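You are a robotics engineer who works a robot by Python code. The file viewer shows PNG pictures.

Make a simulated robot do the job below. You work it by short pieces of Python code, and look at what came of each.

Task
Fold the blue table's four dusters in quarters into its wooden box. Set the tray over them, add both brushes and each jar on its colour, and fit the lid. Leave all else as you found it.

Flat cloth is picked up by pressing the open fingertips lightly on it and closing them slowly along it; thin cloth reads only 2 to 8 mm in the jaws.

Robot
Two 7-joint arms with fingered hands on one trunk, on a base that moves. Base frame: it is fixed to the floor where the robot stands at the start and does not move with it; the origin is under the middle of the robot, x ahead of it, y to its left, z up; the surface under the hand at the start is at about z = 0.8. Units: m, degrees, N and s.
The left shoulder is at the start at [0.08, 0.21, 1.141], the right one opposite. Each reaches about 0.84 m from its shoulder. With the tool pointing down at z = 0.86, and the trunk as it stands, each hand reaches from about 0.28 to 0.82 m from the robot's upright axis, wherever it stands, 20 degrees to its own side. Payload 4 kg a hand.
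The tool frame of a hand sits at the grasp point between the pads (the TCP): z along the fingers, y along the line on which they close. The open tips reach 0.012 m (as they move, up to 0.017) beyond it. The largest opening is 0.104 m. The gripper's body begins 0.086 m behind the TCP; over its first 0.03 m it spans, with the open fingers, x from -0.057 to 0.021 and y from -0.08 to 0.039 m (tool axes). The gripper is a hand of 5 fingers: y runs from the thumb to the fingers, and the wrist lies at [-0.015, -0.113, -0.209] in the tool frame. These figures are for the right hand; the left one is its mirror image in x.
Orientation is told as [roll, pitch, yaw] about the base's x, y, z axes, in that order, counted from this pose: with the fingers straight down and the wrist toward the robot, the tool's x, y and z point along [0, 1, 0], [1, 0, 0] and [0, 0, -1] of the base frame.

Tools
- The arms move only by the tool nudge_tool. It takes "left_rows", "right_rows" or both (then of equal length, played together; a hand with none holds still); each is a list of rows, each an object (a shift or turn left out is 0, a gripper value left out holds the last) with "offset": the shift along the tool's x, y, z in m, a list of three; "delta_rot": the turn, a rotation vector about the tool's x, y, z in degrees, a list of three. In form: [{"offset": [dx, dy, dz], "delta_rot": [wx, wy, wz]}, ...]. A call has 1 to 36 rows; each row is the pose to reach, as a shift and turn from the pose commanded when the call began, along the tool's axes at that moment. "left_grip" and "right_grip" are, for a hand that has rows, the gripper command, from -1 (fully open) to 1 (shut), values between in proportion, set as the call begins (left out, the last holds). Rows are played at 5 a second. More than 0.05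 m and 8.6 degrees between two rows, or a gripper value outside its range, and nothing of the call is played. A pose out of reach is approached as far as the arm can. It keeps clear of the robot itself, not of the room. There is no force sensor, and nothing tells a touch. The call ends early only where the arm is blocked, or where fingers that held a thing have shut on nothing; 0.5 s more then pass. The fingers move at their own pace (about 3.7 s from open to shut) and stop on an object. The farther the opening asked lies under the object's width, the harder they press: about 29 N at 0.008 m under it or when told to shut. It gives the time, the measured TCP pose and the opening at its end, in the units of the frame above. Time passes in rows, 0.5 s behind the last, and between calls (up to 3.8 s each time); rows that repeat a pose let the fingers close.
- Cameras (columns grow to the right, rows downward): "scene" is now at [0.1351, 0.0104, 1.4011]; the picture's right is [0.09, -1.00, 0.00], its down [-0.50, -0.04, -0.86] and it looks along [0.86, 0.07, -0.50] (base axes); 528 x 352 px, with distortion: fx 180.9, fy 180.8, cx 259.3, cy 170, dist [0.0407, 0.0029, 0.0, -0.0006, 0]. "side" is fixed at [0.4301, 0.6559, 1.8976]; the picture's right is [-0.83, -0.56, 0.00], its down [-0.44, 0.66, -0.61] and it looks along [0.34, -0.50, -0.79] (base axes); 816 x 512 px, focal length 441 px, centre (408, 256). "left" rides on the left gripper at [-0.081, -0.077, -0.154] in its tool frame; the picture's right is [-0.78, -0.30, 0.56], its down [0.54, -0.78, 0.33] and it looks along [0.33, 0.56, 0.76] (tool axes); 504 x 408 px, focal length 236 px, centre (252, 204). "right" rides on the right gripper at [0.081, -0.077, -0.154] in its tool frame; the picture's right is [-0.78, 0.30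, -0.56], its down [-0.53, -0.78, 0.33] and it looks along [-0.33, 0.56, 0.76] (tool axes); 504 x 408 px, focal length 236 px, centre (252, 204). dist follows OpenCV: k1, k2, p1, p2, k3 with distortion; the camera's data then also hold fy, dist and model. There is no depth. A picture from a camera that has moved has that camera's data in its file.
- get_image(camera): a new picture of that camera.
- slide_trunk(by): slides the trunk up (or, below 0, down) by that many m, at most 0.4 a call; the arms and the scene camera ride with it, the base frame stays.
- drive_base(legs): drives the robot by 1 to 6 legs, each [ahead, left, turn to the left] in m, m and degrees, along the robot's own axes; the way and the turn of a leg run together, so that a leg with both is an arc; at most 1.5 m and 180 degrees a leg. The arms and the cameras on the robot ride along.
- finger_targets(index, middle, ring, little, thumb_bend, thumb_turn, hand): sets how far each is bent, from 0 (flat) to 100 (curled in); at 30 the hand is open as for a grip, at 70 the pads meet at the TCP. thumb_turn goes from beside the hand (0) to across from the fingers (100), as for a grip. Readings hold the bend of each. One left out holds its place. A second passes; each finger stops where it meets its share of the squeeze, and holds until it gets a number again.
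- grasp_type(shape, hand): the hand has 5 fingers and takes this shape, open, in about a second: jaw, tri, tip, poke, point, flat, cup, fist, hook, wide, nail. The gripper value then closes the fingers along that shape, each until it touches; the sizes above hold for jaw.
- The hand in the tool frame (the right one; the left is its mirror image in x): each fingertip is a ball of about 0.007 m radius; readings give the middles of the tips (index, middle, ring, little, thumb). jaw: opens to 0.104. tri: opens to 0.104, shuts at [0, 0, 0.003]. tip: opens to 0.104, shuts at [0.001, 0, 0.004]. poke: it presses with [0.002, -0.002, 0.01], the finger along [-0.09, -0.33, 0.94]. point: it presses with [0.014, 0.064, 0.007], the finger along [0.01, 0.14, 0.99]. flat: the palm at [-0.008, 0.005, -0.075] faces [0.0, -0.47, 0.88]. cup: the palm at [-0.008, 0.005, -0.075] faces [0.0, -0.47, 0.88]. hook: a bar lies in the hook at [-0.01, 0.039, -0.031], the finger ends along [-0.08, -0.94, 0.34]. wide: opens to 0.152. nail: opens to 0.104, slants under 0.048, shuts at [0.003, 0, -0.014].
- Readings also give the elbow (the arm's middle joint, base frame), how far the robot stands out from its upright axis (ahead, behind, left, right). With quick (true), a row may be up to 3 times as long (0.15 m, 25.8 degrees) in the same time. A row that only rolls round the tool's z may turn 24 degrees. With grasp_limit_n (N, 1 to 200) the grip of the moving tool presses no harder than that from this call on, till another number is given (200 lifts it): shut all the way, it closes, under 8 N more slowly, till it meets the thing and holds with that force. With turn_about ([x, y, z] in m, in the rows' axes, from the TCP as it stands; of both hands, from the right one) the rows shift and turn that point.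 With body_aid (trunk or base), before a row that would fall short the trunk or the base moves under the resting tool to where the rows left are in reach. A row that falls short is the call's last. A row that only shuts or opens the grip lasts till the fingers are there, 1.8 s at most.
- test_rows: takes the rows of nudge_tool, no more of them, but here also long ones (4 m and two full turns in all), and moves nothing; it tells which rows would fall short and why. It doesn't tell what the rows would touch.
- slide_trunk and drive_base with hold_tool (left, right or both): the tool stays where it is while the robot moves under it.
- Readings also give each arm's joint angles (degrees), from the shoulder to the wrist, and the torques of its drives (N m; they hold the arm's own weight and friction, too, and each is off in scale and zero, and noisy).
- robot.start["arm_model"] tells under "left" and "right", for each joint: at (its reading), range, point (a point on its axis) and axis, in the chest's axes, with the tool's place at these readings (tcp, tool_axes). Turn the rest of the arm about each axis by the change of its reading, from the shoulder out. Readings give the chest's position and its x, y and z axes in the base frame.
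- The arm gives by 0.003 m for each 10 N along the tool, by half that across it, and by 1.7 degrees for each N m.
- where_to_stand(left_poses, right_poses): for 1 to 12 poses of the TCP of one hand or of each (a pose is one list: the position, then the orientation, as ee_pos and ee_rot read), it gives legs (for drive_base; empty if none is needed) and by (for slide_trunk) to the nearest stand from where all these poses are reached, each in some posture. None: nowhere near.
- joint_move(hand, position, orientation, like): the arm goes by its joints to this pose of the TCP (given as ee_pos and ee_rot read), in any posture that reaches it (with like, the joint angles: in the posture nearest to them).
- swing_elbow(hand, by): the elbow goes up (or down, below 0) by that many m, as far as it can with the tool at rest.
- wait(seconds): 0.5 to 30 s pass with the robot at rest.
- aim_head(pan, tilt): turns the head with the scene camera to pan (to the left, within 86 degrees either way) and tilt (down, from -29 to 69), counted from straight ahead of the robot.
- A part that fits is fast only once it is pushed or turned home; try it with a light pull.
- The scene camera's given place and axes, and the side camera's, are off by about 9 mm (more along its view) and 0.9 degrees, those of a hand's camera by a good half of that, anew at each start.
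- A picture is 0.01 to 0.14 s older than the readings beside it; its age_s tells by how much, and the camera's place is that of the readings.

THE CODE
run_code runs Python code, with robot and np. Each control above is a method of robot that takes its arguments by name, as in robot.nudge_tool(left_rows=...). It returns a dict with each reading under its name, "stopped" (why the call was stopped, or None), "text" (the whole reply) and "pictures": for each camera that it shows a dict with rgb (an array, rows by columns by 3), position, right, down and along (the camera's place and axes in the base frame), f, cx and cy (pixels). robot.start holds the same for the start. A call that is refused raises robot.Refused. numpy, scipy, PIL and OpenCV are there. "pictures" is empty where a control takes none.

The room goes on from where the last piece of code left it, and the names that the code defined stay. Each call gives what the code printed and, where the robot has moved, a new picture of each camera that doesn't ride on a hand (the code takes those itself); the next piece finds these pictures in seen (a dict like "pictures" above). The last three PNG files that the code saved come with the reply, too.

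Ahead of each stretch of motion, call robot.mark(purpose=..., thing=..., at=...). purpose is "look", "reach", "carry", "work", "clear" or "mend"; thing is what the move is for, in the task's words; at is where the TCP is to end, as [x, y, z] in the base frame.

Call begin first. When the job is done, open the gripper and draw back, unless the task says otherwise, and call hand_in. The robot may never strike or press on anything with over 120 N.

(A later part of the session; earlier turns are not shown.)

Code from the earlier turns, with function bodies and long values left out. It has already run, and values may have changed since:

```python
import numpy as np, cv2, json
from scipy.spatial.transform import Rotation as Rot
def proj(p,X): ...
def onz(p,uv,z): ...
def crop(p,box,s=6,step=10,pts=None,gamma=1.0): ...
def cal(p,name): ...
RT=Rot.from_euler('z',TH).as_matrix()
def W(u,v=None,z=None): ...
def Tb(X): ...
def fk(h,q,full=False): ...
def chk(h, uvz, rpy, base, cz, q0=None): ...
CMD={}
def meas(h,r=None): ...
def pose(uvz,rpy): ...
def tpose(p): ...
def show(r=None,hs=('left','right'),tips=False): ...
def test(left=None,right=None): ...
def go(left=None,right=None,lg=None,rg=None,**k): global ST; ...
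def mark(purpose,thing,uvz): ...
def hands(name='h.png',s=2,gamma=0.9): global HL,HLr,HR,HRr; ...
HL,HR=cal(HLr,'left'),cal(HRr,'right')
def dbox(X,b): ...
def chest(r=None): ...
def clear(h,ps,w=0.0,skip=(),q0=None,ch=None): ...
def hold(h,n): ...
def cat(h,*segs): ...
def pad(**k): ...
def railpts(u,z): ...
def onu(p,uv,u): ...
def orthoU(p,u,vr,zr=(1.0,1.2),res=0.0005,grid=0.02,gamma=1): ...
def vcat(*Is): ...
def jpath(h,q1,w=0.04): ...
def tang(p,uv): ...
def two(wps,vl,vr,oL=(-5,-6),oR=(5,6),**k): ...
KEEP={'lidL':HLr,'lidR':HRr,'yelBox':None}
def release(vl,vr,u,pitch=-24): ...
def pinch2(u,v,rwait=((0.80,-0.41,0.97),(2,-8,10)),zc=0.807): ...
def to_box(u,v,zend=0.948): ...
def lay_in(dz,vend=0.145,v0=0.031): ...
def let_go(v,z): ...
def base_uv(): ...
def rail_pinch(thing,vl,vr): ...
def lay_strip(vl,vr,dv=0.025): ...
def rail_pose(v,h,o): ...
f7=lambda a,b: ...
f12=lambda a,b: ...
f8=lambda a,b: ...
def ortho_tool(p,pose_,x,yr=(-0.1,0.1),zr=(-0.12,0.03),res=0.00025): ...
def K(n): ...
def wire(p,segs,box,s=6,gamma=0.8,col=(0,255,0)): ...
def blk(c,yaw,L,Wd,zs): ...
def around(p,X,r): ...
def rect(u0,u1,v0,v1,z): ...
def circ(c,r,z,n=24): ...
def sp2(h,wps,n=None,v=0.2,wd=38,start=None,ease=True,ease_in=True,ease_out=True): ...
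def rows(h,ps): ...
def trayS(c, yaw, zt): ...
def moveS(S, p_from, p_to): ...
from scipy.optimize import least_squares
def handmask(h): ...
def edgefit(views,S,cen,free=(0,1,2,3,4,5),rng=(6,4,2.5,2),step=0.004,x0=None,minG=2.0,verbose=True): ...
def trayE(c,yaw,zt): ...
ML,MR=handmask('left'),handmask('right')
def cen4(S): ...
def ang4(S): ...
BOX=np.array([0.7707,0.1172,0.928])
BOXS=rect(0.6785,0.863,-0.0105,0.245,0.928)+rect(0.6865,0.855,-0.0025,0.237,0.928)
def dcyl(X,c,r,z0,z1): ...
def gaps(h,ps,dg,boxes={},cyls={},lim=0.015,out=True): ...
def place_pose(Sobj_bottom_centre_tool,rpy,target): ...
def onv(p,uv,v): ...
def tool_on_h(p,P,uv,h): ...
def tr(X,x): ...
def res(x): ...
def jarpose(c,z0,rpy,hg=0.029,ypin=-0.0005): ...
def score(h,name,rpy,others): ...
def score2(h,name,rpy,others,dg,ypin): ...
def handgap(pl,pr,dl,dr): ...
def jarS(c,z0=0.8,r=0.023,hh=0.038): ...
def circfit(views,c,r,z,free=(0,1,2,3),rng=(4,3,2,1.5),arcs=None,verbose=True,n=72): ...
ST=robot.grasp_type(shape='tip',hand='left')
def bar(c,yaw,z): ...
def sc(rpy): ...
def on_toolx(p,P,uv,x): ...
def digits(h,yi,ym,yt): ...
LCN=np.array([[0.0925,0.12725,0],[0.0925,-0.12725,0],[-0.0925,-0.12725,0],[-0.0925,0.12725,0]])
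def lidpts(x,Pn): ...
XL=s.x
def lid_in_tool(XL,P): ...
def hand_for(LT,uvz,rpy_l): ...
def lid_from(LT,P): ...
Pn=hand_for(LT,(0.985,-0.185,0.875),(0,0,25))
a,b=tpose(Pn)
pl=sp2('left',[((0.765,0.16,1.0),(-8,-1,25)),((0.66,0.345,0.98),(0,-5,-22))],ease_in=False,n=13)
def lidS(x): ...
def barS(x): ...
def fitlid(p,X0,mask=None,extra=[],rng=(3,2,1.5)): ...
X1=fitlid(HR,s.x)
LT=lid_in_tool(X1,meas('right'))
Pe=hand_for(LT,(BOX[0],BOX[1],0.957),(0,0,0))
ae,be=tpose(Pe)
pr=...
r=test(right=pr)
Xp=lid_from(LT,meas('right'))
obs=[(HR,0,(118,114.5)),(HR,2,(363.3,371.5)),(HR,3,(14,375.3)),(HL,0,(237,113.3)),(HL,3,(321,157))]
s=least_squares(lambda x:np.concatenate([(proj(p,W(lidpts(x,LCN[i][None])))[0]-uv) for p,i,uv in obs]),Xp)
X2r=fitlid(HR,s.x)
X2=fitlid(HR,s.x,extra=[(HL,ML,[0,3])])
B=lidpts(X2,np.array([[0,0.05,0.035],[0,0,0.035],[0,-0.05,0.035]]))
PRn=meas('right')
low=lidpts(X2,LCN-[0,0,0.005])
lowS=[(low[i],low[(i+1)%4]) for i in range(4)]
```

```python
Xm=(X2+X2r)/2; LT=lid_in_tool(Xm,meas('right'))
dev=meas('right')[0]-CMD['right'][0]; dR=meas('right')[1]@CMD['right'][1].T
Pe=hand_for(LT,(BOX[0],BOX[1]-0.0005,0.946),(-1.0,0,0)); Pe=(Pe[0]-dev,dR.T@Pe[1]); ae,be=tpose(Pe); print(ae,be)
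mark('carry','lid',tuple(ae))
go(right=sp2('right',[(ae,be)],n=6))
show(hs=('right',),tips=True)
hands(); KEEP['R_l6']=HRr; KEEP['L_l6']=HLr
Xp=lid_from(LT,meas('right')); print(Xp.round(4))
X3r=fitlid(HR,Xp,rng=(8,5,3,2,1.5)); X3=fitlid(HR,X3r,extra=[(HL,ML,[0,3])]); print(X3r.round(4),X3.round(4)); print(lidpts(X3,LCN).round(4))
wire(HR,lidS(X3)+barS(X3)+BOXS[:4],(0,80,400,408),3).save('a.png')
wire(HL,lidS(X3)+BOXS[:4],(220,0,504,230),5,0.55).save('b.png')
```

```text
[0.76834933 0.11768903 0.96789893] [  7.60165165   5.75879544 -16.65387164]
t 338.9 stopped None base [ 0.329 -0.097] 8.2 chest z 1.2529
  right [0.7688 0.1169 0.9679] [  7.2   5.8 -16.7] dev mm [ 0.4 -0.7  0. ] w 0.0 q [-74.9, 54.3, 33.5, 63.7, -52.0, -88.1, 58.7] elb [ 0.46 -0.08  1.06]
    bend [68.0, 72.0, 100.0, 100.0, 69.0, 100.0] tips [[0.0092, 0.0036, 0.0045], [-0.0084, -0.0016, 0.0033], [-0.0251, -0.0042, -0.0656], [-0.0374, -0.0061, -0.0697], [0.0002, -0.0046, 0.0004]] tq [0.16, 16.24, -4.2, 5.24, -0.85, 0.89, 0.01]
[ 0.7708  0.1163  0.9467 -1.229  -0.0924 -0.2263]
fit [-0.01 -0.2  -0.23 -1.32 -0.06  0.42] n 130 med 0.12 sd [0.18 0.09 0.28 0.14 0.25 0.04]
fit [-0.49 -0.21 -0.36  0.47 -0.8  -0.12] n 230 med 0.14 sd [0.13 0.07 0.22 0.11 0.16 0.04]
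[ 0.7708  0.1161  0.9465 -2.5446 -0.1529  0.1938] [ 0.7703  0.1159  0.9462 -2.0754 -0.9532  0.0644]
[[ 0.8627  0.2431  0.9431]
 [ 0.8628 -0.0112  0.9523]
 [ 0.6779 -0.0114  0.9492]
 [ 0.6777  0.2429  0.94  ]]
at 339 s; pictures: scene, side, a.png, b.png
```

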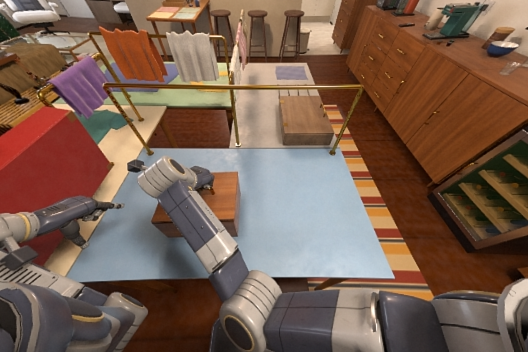

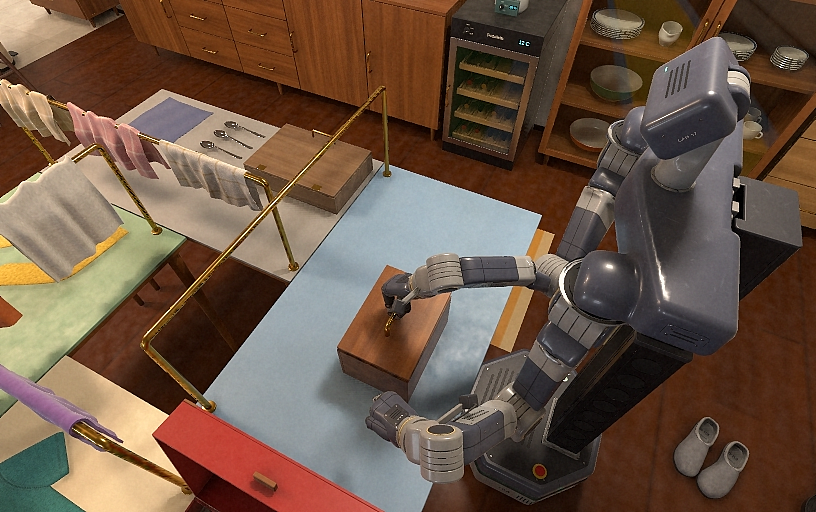

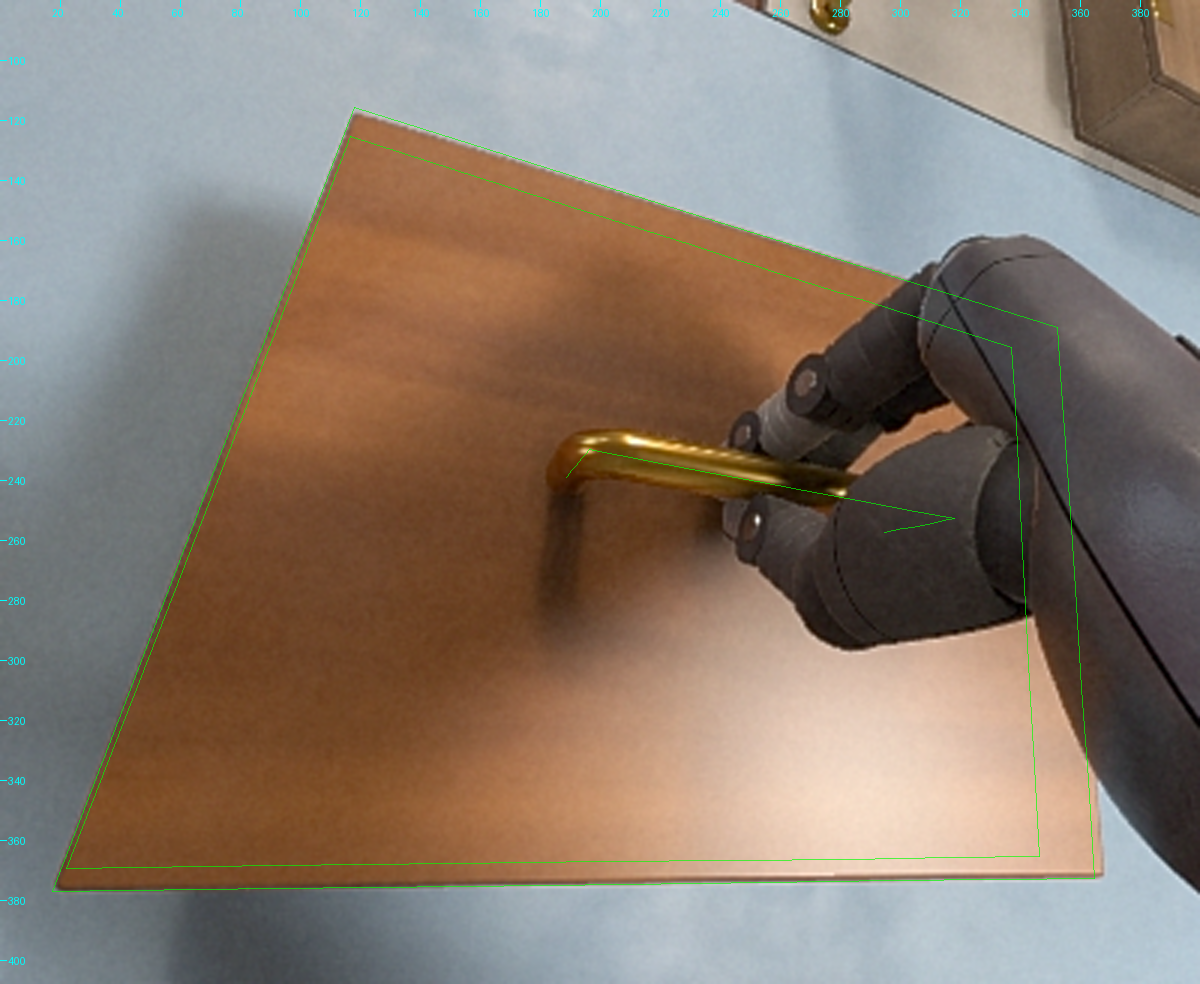

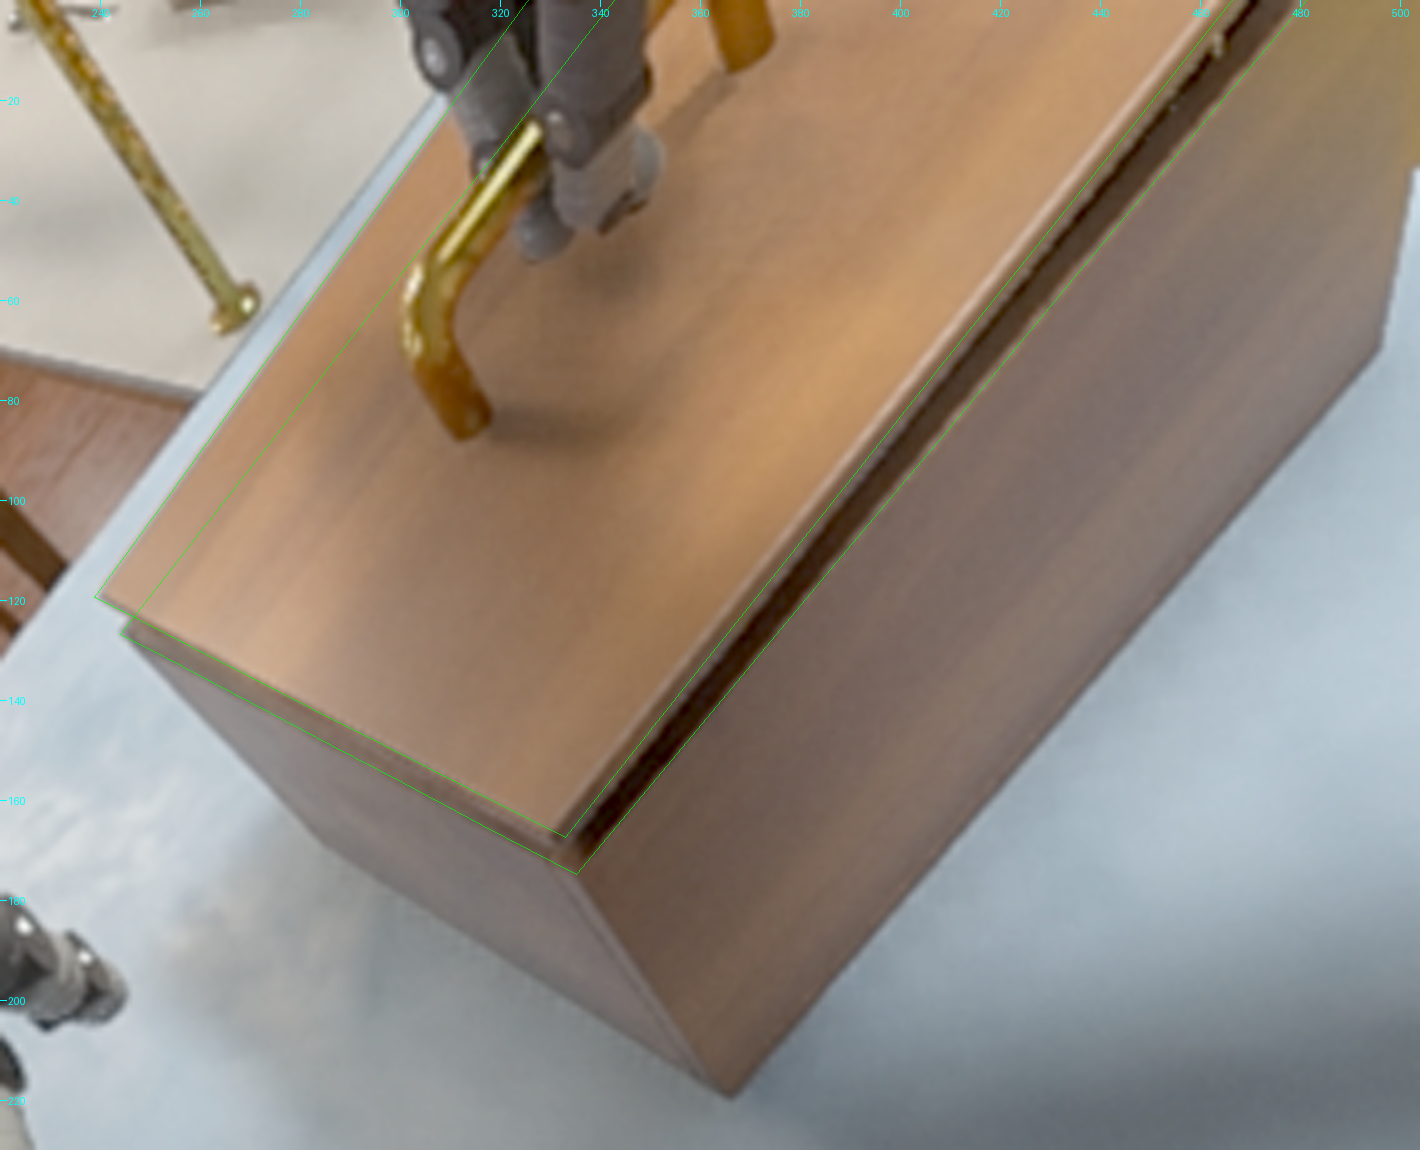

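```python
a1=ae+[0,0.0012,0]; b1=be+[0,0,-0.15]
pr=[pose((a1[0],a1[1],z),b1) for z in(0.9665,0.964,0.961,0.958,0.955,0.952)]
mark('carry','lid',(a1[0],a1[1],0.952))
go(right=pr)
show(hs=('right',),tips=True)
hands(); KEEP['R_l7']=HRr; KEEP['L_l7']=HLr
X4r=fitlid(HR,np.array([BOX[0],BOX[1],0.935,0,0,0]),rng=(6,4,3,2,1.5)); print(X4r.round(4)); print(lidpts(X4r,LCN).round(4))
wire(HR,lidS(X4r)+barS(X4r),(0,80,400,408),3).save('a.png')
crop(HL,(220,0,504,230),6,20,gamma=0.6).save('b.png')
SD=cal(seen['side'],'side'); crop(SD,(320,255,470,410),7,20,gamma=0.7).save('c.png')
```

```text
t 340.9 stopped None base [ 0.329 -0.097] 8.2 chest z 1.2529
  right [0.7682 0.118  0.9532] [  7.3   5.8 -16.7] dev mm [-0.1 -0.9  1.2] w 0.0 q [-74.9, 53.0, 33.7, 62.6, -51.5, -86.4, 60.1] elb [ 0.46 -0.08  1.06]
    bend [70.0, 72.0, 100.0, 100.0, 69.0, 100.0] tips [[0.0087, 0.0031, 0.0034], [-0.0081, -0.002, 0.0022], [-0.0251, -0.0042, -0.0656], [-0.0374, -0.0061, -0.0697], [0.0018, -0.003, -0.0001]] tq [0.34, 13.85, -3.34, 4.35, -0.75, 0.87, 0.03]
fit [-0.34  0.93 -0.12  0.13 -0.1   0.35] n 137 med 0.1 sd [0.19 0.09 0.28 0.13 0.26 0.04]
[ 0.7704  0.1181  0.9349  0.1312 -0.1039  0.3492]
[[ 0.8621  0.2459  0.9353]
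 [ 0.8636 -0.0086  0.9348]
 [ 0.6786 -0.0097  0.9344]
 [ 0.6771  0.2448  0.935 ]]
at 341 s; pictures: scene, side, a.png, b.png, c.png
```

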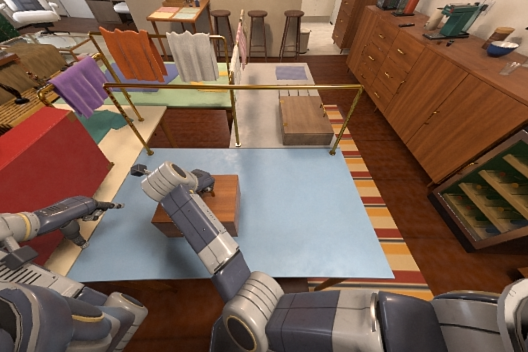

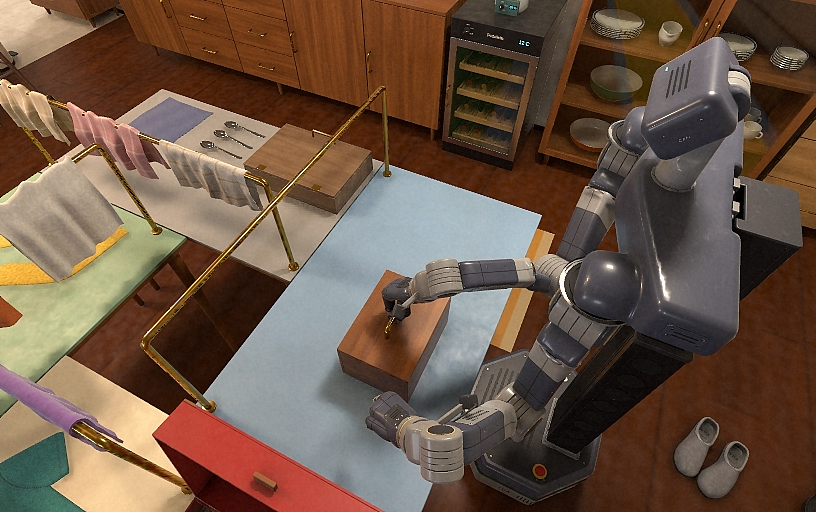

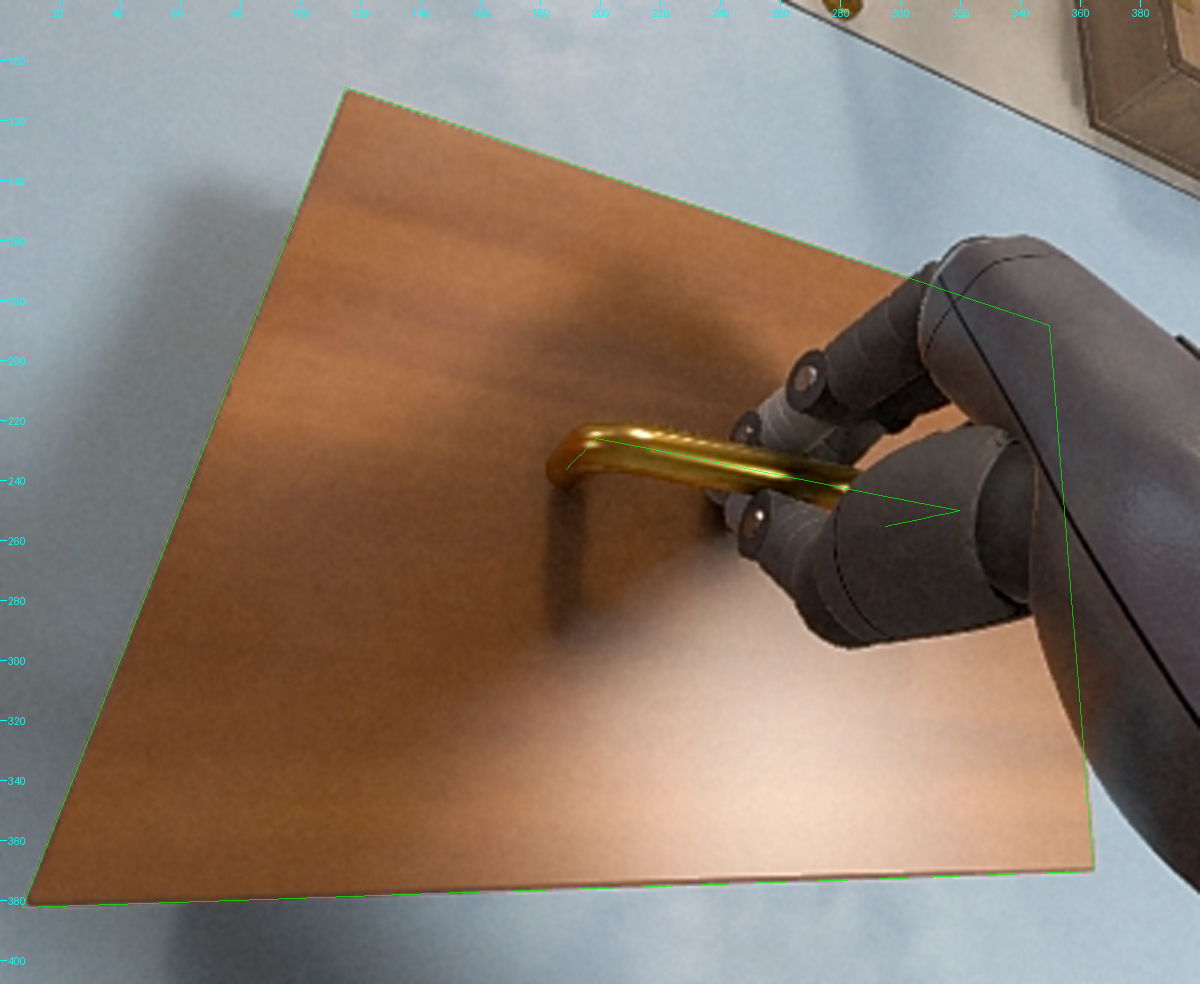

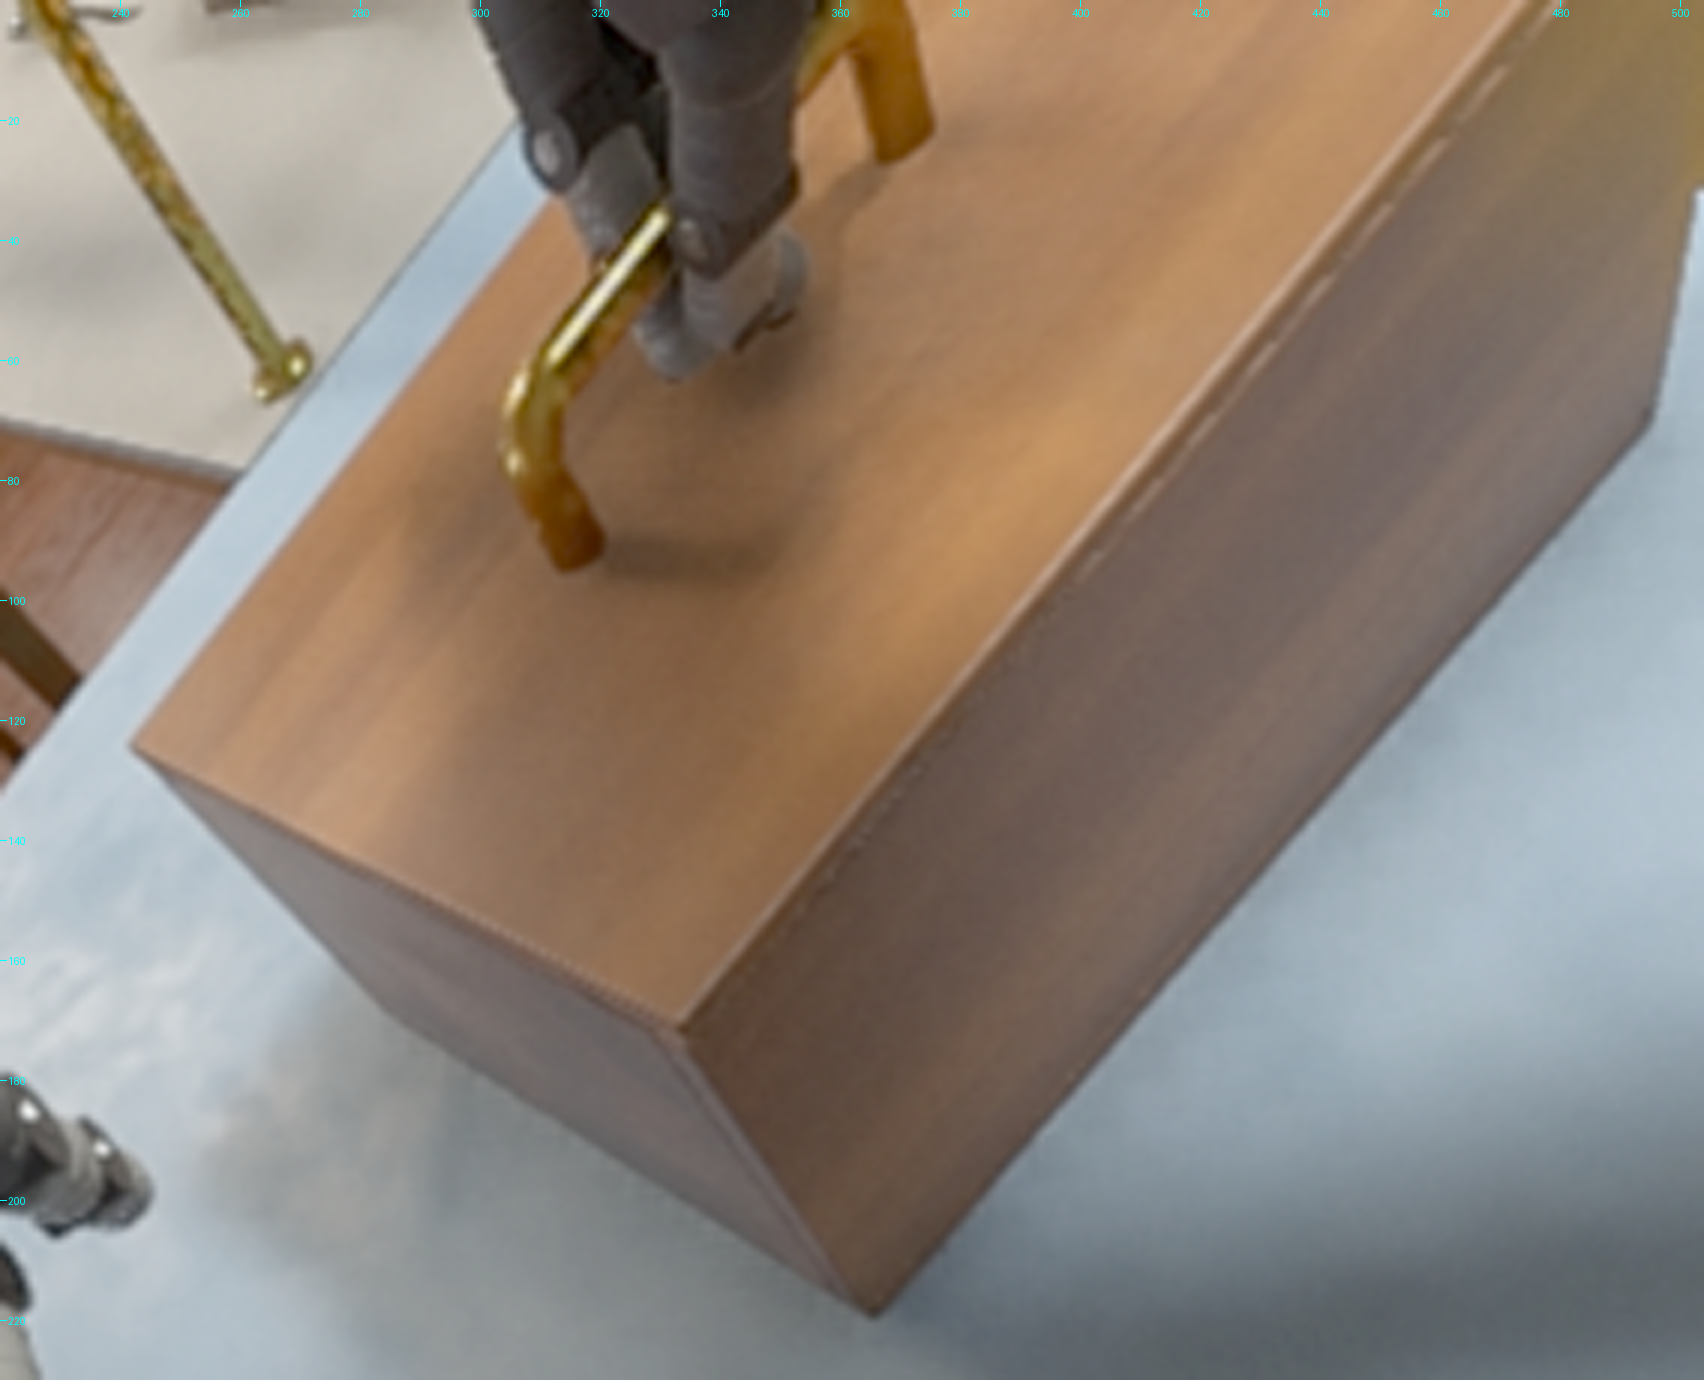

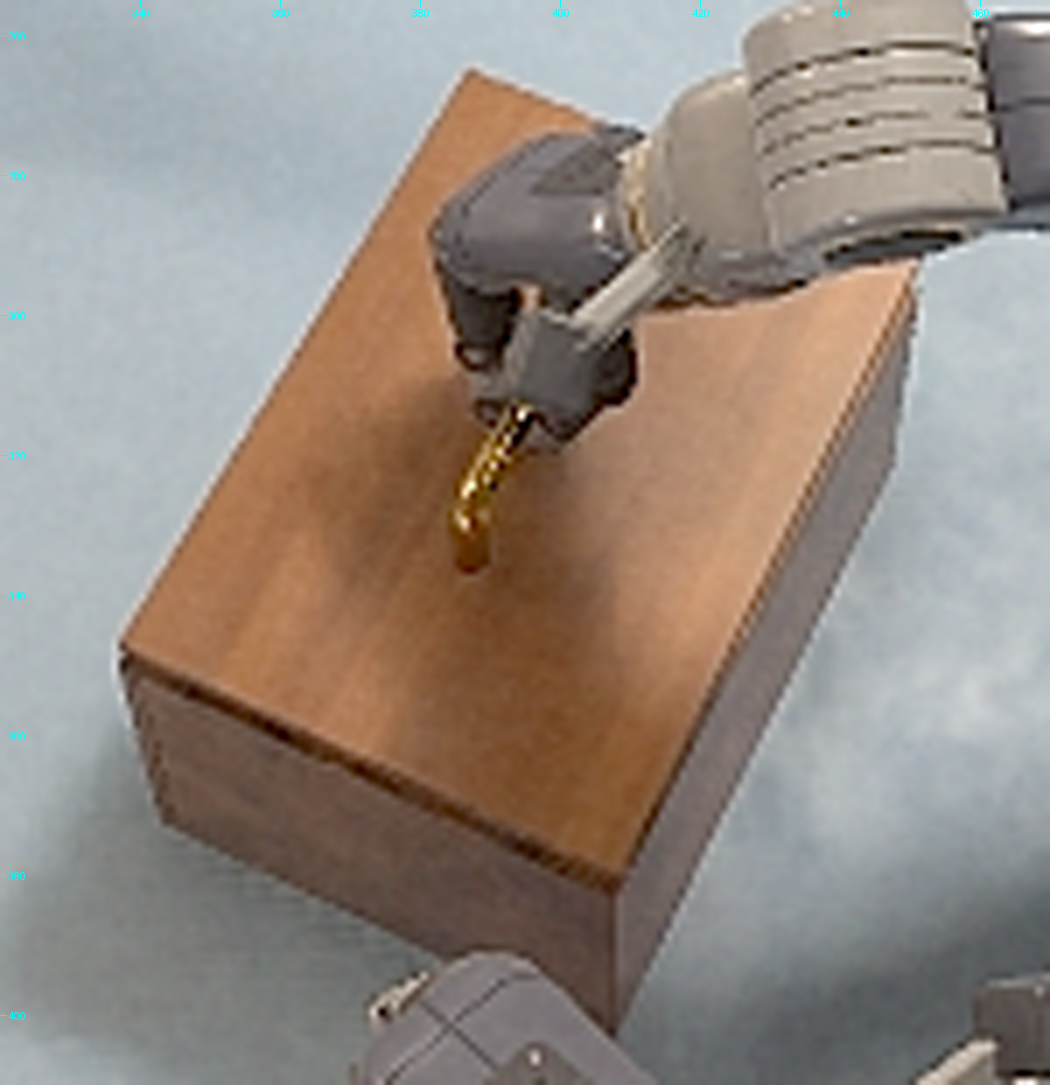

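```python
TQ1=np.array(ST['right_joint torques'])
pr=[pose((a1[0],a1[1],z),b1) for z in(0.949,0.946,0.943,0.940,0.937,0.9345)]
mark('work','lid',(a1[0],a1[1],0.9345))
go(right=pr)
show(hs=('right',),tips=True)
def force(h,dtq):
    c,Rc_=chest(); p,Rt,pts,axs=fk(h,np.array(ST[h+'_joint angles']),True)
    J=np.cross(axs,p-pts); F=np.linalg.lstsq(J[:6],-dtq[:6],rcond=None)[0]; return (RT.T@Rc_@F).round(1)
print('force on hand',force('right',np.array(ST['right_joint torques'])-TQ1))
hands(); KEEP['R_l8']=HRr; KEEP['L_l8']=HLr
X5r=fitlid(HR,X4r,rng=(4,3,2,1.5)); print(X5r.round(4))
crop(HL,(220,0,504,230),6,20,gamma=0.6).save('b.png')
```

```text
t 342.8 stopped None base [ 0.329 -0.097] 8.2 chest z 1.2532
  right [0.77   0.1187 0.9501] [  8.1   4.7 -16.5] dev mm [ 1.7 -0.2 15.6] w 0.0 q [-74.7, 52.3, 33.3, 62.3, -51.4, -84.8, 61.0] elb [ 0.46 -0.09  1.06]
    bend [70.0, 74.0, 100.0, 100.0, 70.0, 100.0] tips [[0.0083, 0.0024, 0.0042], [-0.0094, -0.0045, 0.001], [-0.0251, -0.0042, -0.0656], [-0.0374, -0.0061, -0.0697], [0.001, -0.003, 0.0002]] tq [-0.34, 2.41, 0.98, -2.65, 1.0, -1.27, -0.16]
force on hand [ 1.7  0.2 22.1]
fit [ 0.23  0.07 -0.18  0.02 -0.02 -0.01] n 139 med 0.11 sd [0.18 0.09 0.27 0.13 0.24 0.04]
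[ 0.7706  0.1182  0.9347  0.1526 -0.1201  0.3351]
at 343 s; pictures: scene, side, b.png
```

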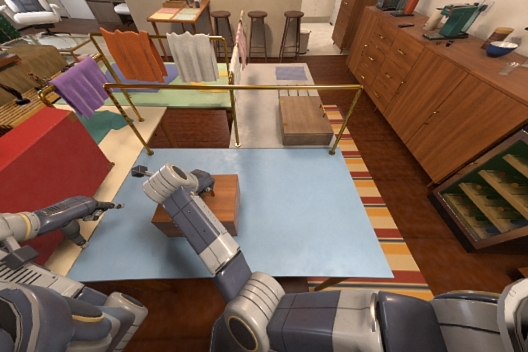

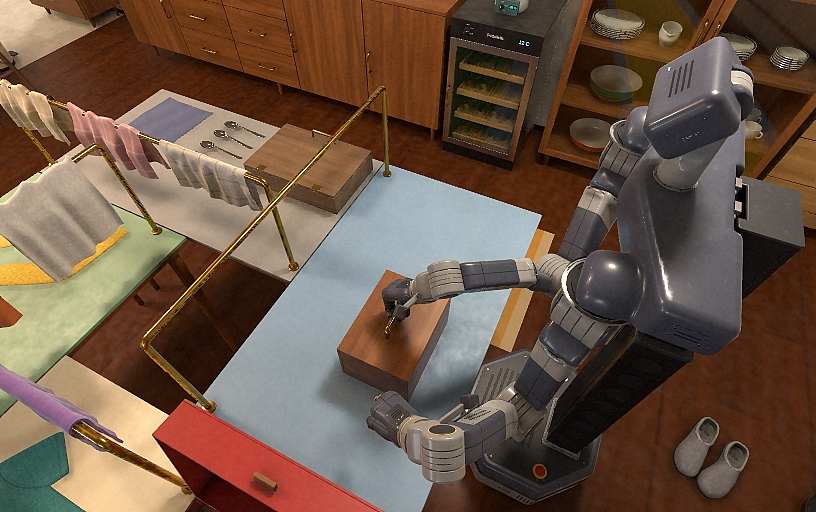

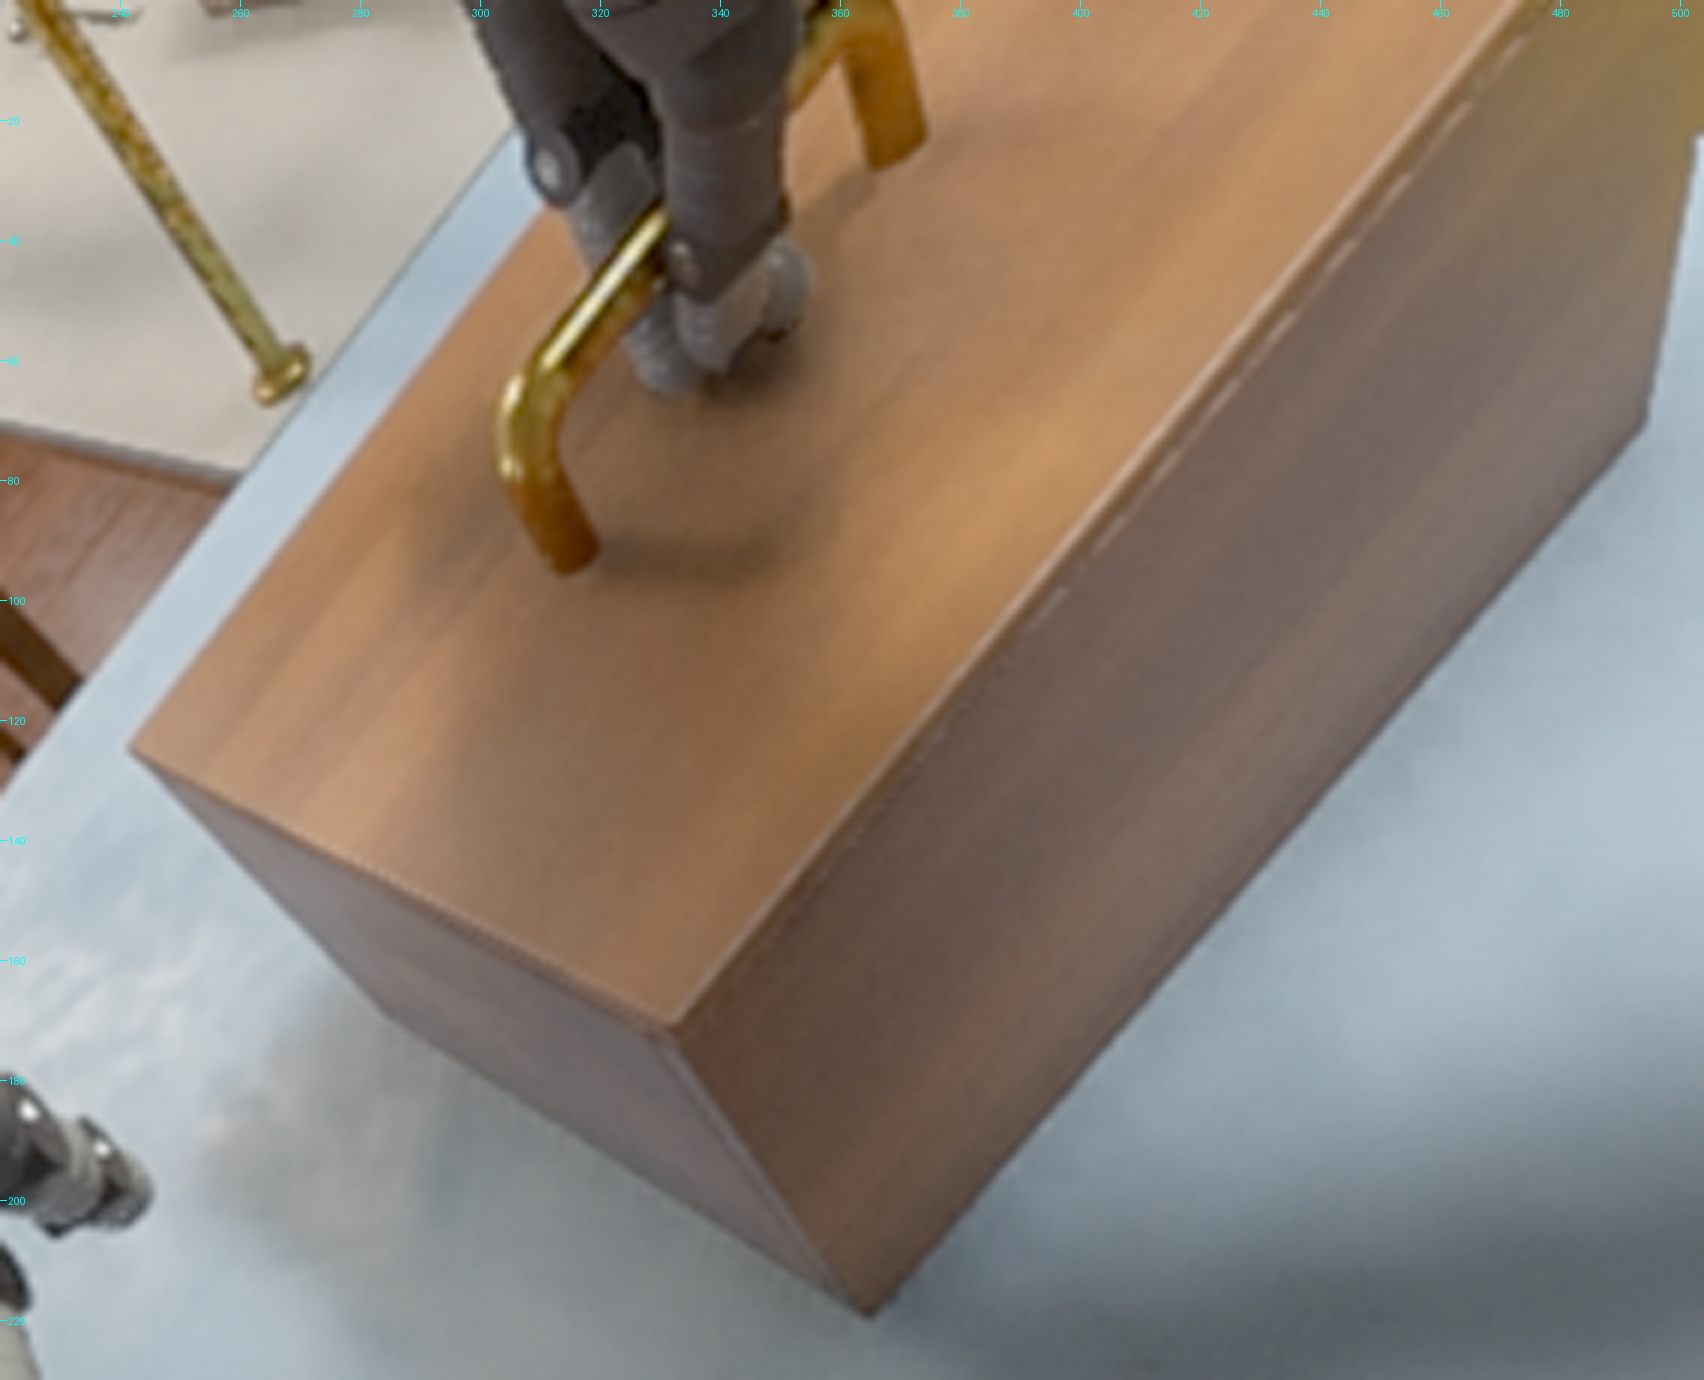

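```python
pr=[pose((a1[0],a1[1],z),b1) for z in(0.939,0.945,0.951,0.955,0.958)]
mark('work','lid',(a1[0],a1[1],0.958))
go(right=pr)
show(hs=('right',),tips=True)
print('force on hand',force('right',np.array(ST['right_joint torques'])-TQ1))
hands(); KEEP['R_l9']=HRr; KEEP['L_l9']=HLr
X6r=fitlid(HR,X5r,rng=(5,4,3,2,1.5)); print(X6r.round(4)); print(lidpts(X6r,LCN).round(4))
crop(HL,(220,0,504,230),6,20,gamma=0.6).save('b.png')
```

```text
t 344.4 stopped None base [ 0.329 -0.097] 8.2 chest z 1.2528
  right [0.7681 0.118  0.9575] [  7.5   5.7 -17. ] dev mm [-0.2 -0.8 -0.5] w 0.0 q [-74.8, 53.2, 33.1, 63.1, -51.4, -87.1, 60.3] elb [ 0.46 -0.08  1.06]
    bend [70.0, 74.0, 100.0, 100.0, 70.0, 100.0] tips [[0.0083, 0.0033, 0.0031], [-0.0094, -0.0045, 0.001], [-0.0251, -0.0042, -0.0656], [-0.0374, -0.0061, -0.0697], [0.001, -0.003, 0.0002]] tq [0.38, 16.46, -4.21, 5.48, -0.91, 0.73, -0.04]
force on hand [ 1.   0.7 -5.2]
fit [-0.92  0.15  6.88  0.68  0.39 -0.83] n 140 med 0.12 sd [0.18 0.08 0.28 0.13 0.25 0.04]
[ 0.7697  0.1184  0.9416  0.8345  0.275  -0.4923]
[[ 0.8633  0.2448  0.943 ]
 [ 0.8611 -0.0097  0.9393]
 [ 0.6761 -0.0081  0.9402]
 [ 0.6783  0.2464  0.9439]]
at 345 s; pictures: scene, side, b.png
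```

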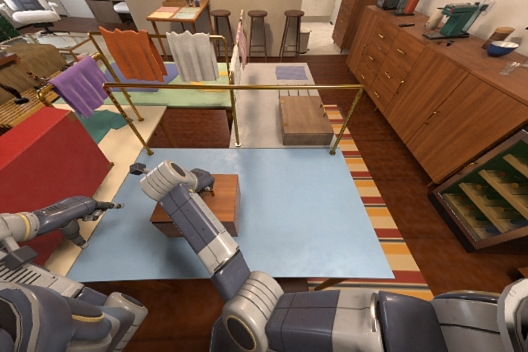

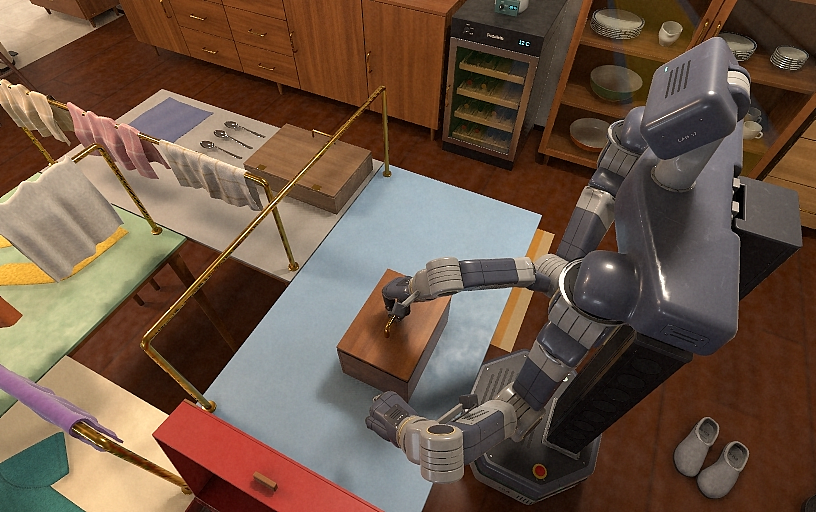

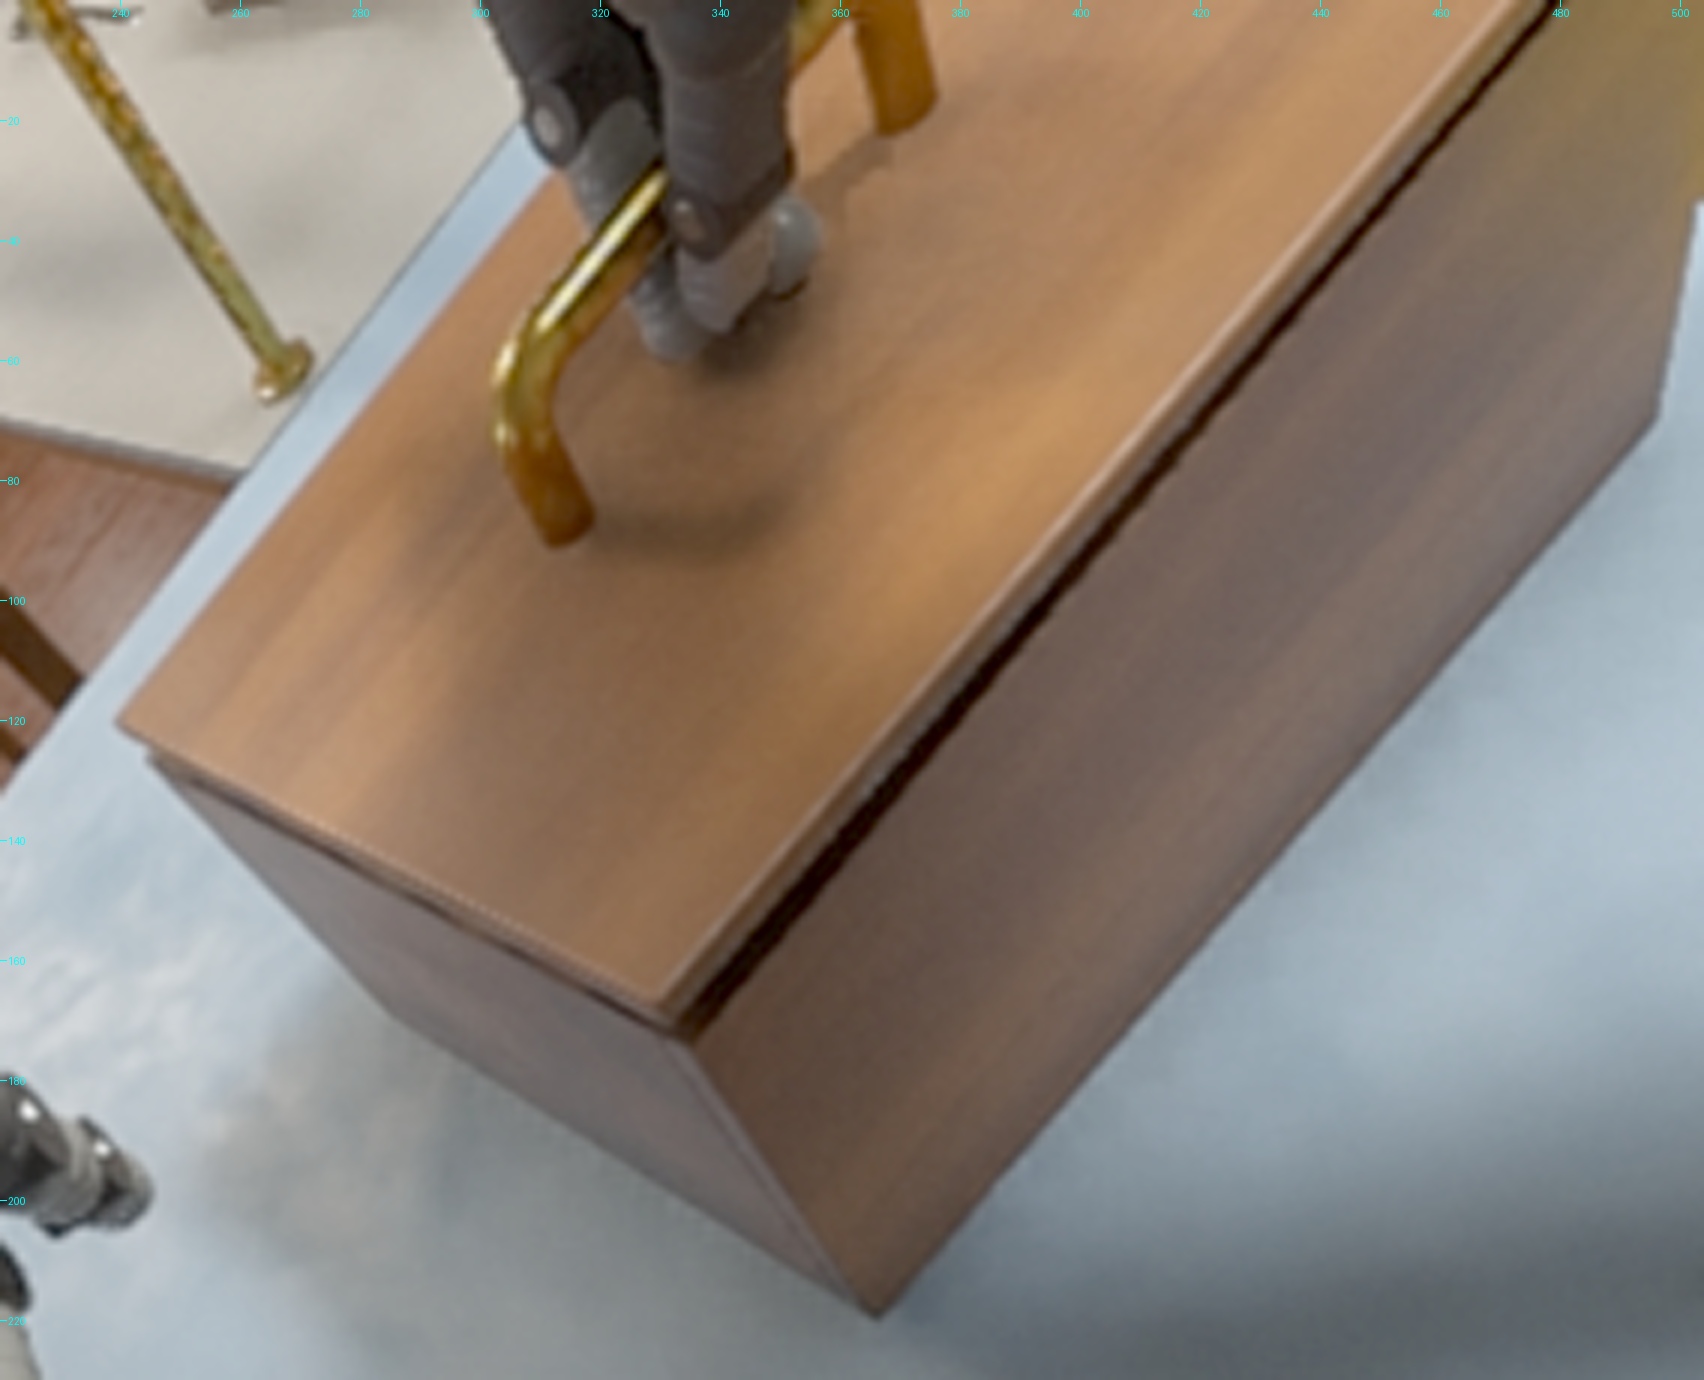

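```python
a2=a1+[0.0009,-0.0006,0]; b2=b1+[-0.3,0,0.55]
pr=[pose((a2[0],a2[1],z),b2) for z in(0.9575,0.955,0.952,0.949)]
mark('work','lid',(a2[0],a2[1],0.949))
go(right=pr)
show(hs=('right',),tips=True)
print('force on hand',force('right',np.array(ST['right_joint torques'])-TQ1))
hands(); KEEP['R_l10']=HRr; KEEP['L_l10']=HLr
X7r=fitlid(HR,X5r,rng=(5,4,3,2,1.5)); print(X7r.round(4)); print(lidpts(X7r,LCN).round(4))
crop(HL,(220,0,504,230),5,20,gamma=0.6).save('b.png')
```

```text
t 345.6 stopped None base [ 0.329 -0.097] 8.2 chest z 1.253
  right [0.7697 0.1178 0.9509] [  7.4   5.7 -16.5] dev mm [ 0.4 -0.5  1.9] w 0.0 q [-74.5, 52.6, 33.2, 62.7, -50.9, -86.1, 60.2] elb [ 0.46 -0.09  1.06]
    bend [70.0, 74.0, 100.0, 100.0, 70.0, 100.0] tips [[0.0083, 0.0033, 0.0031], [-0.0094, -0.0045, 0.001], [-0.0251, -0.0042, -0.0656], [-0.0374, -0.0061, -0.0697], [0.0014, -0.0014, 0.0012]] tq [0.46, 14.42, -3.75, 4.62, -0.64, 0.84, 0.02]
force on hand [ 0.  -0.  -1.1]
fit [ 0.97 -0.96  0.45  0.09  0.29 -0.82] n 134 med 0.12 sd [0.19 0.1  0.28 0.13 0.26 0.05]
[ 0.7716  0.1172  0.9351  0.2387  0.1713 -0.4814]
[[ 0.8651  0.2437  0.9354]
 [ 0.863  -0.0108  0.9343]
 [ 0.678  -0.0092  0.9349]
 [ 0.6801  0.2453  0.936 ]]
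at 346 s; pictures: scene, side, b.png
```

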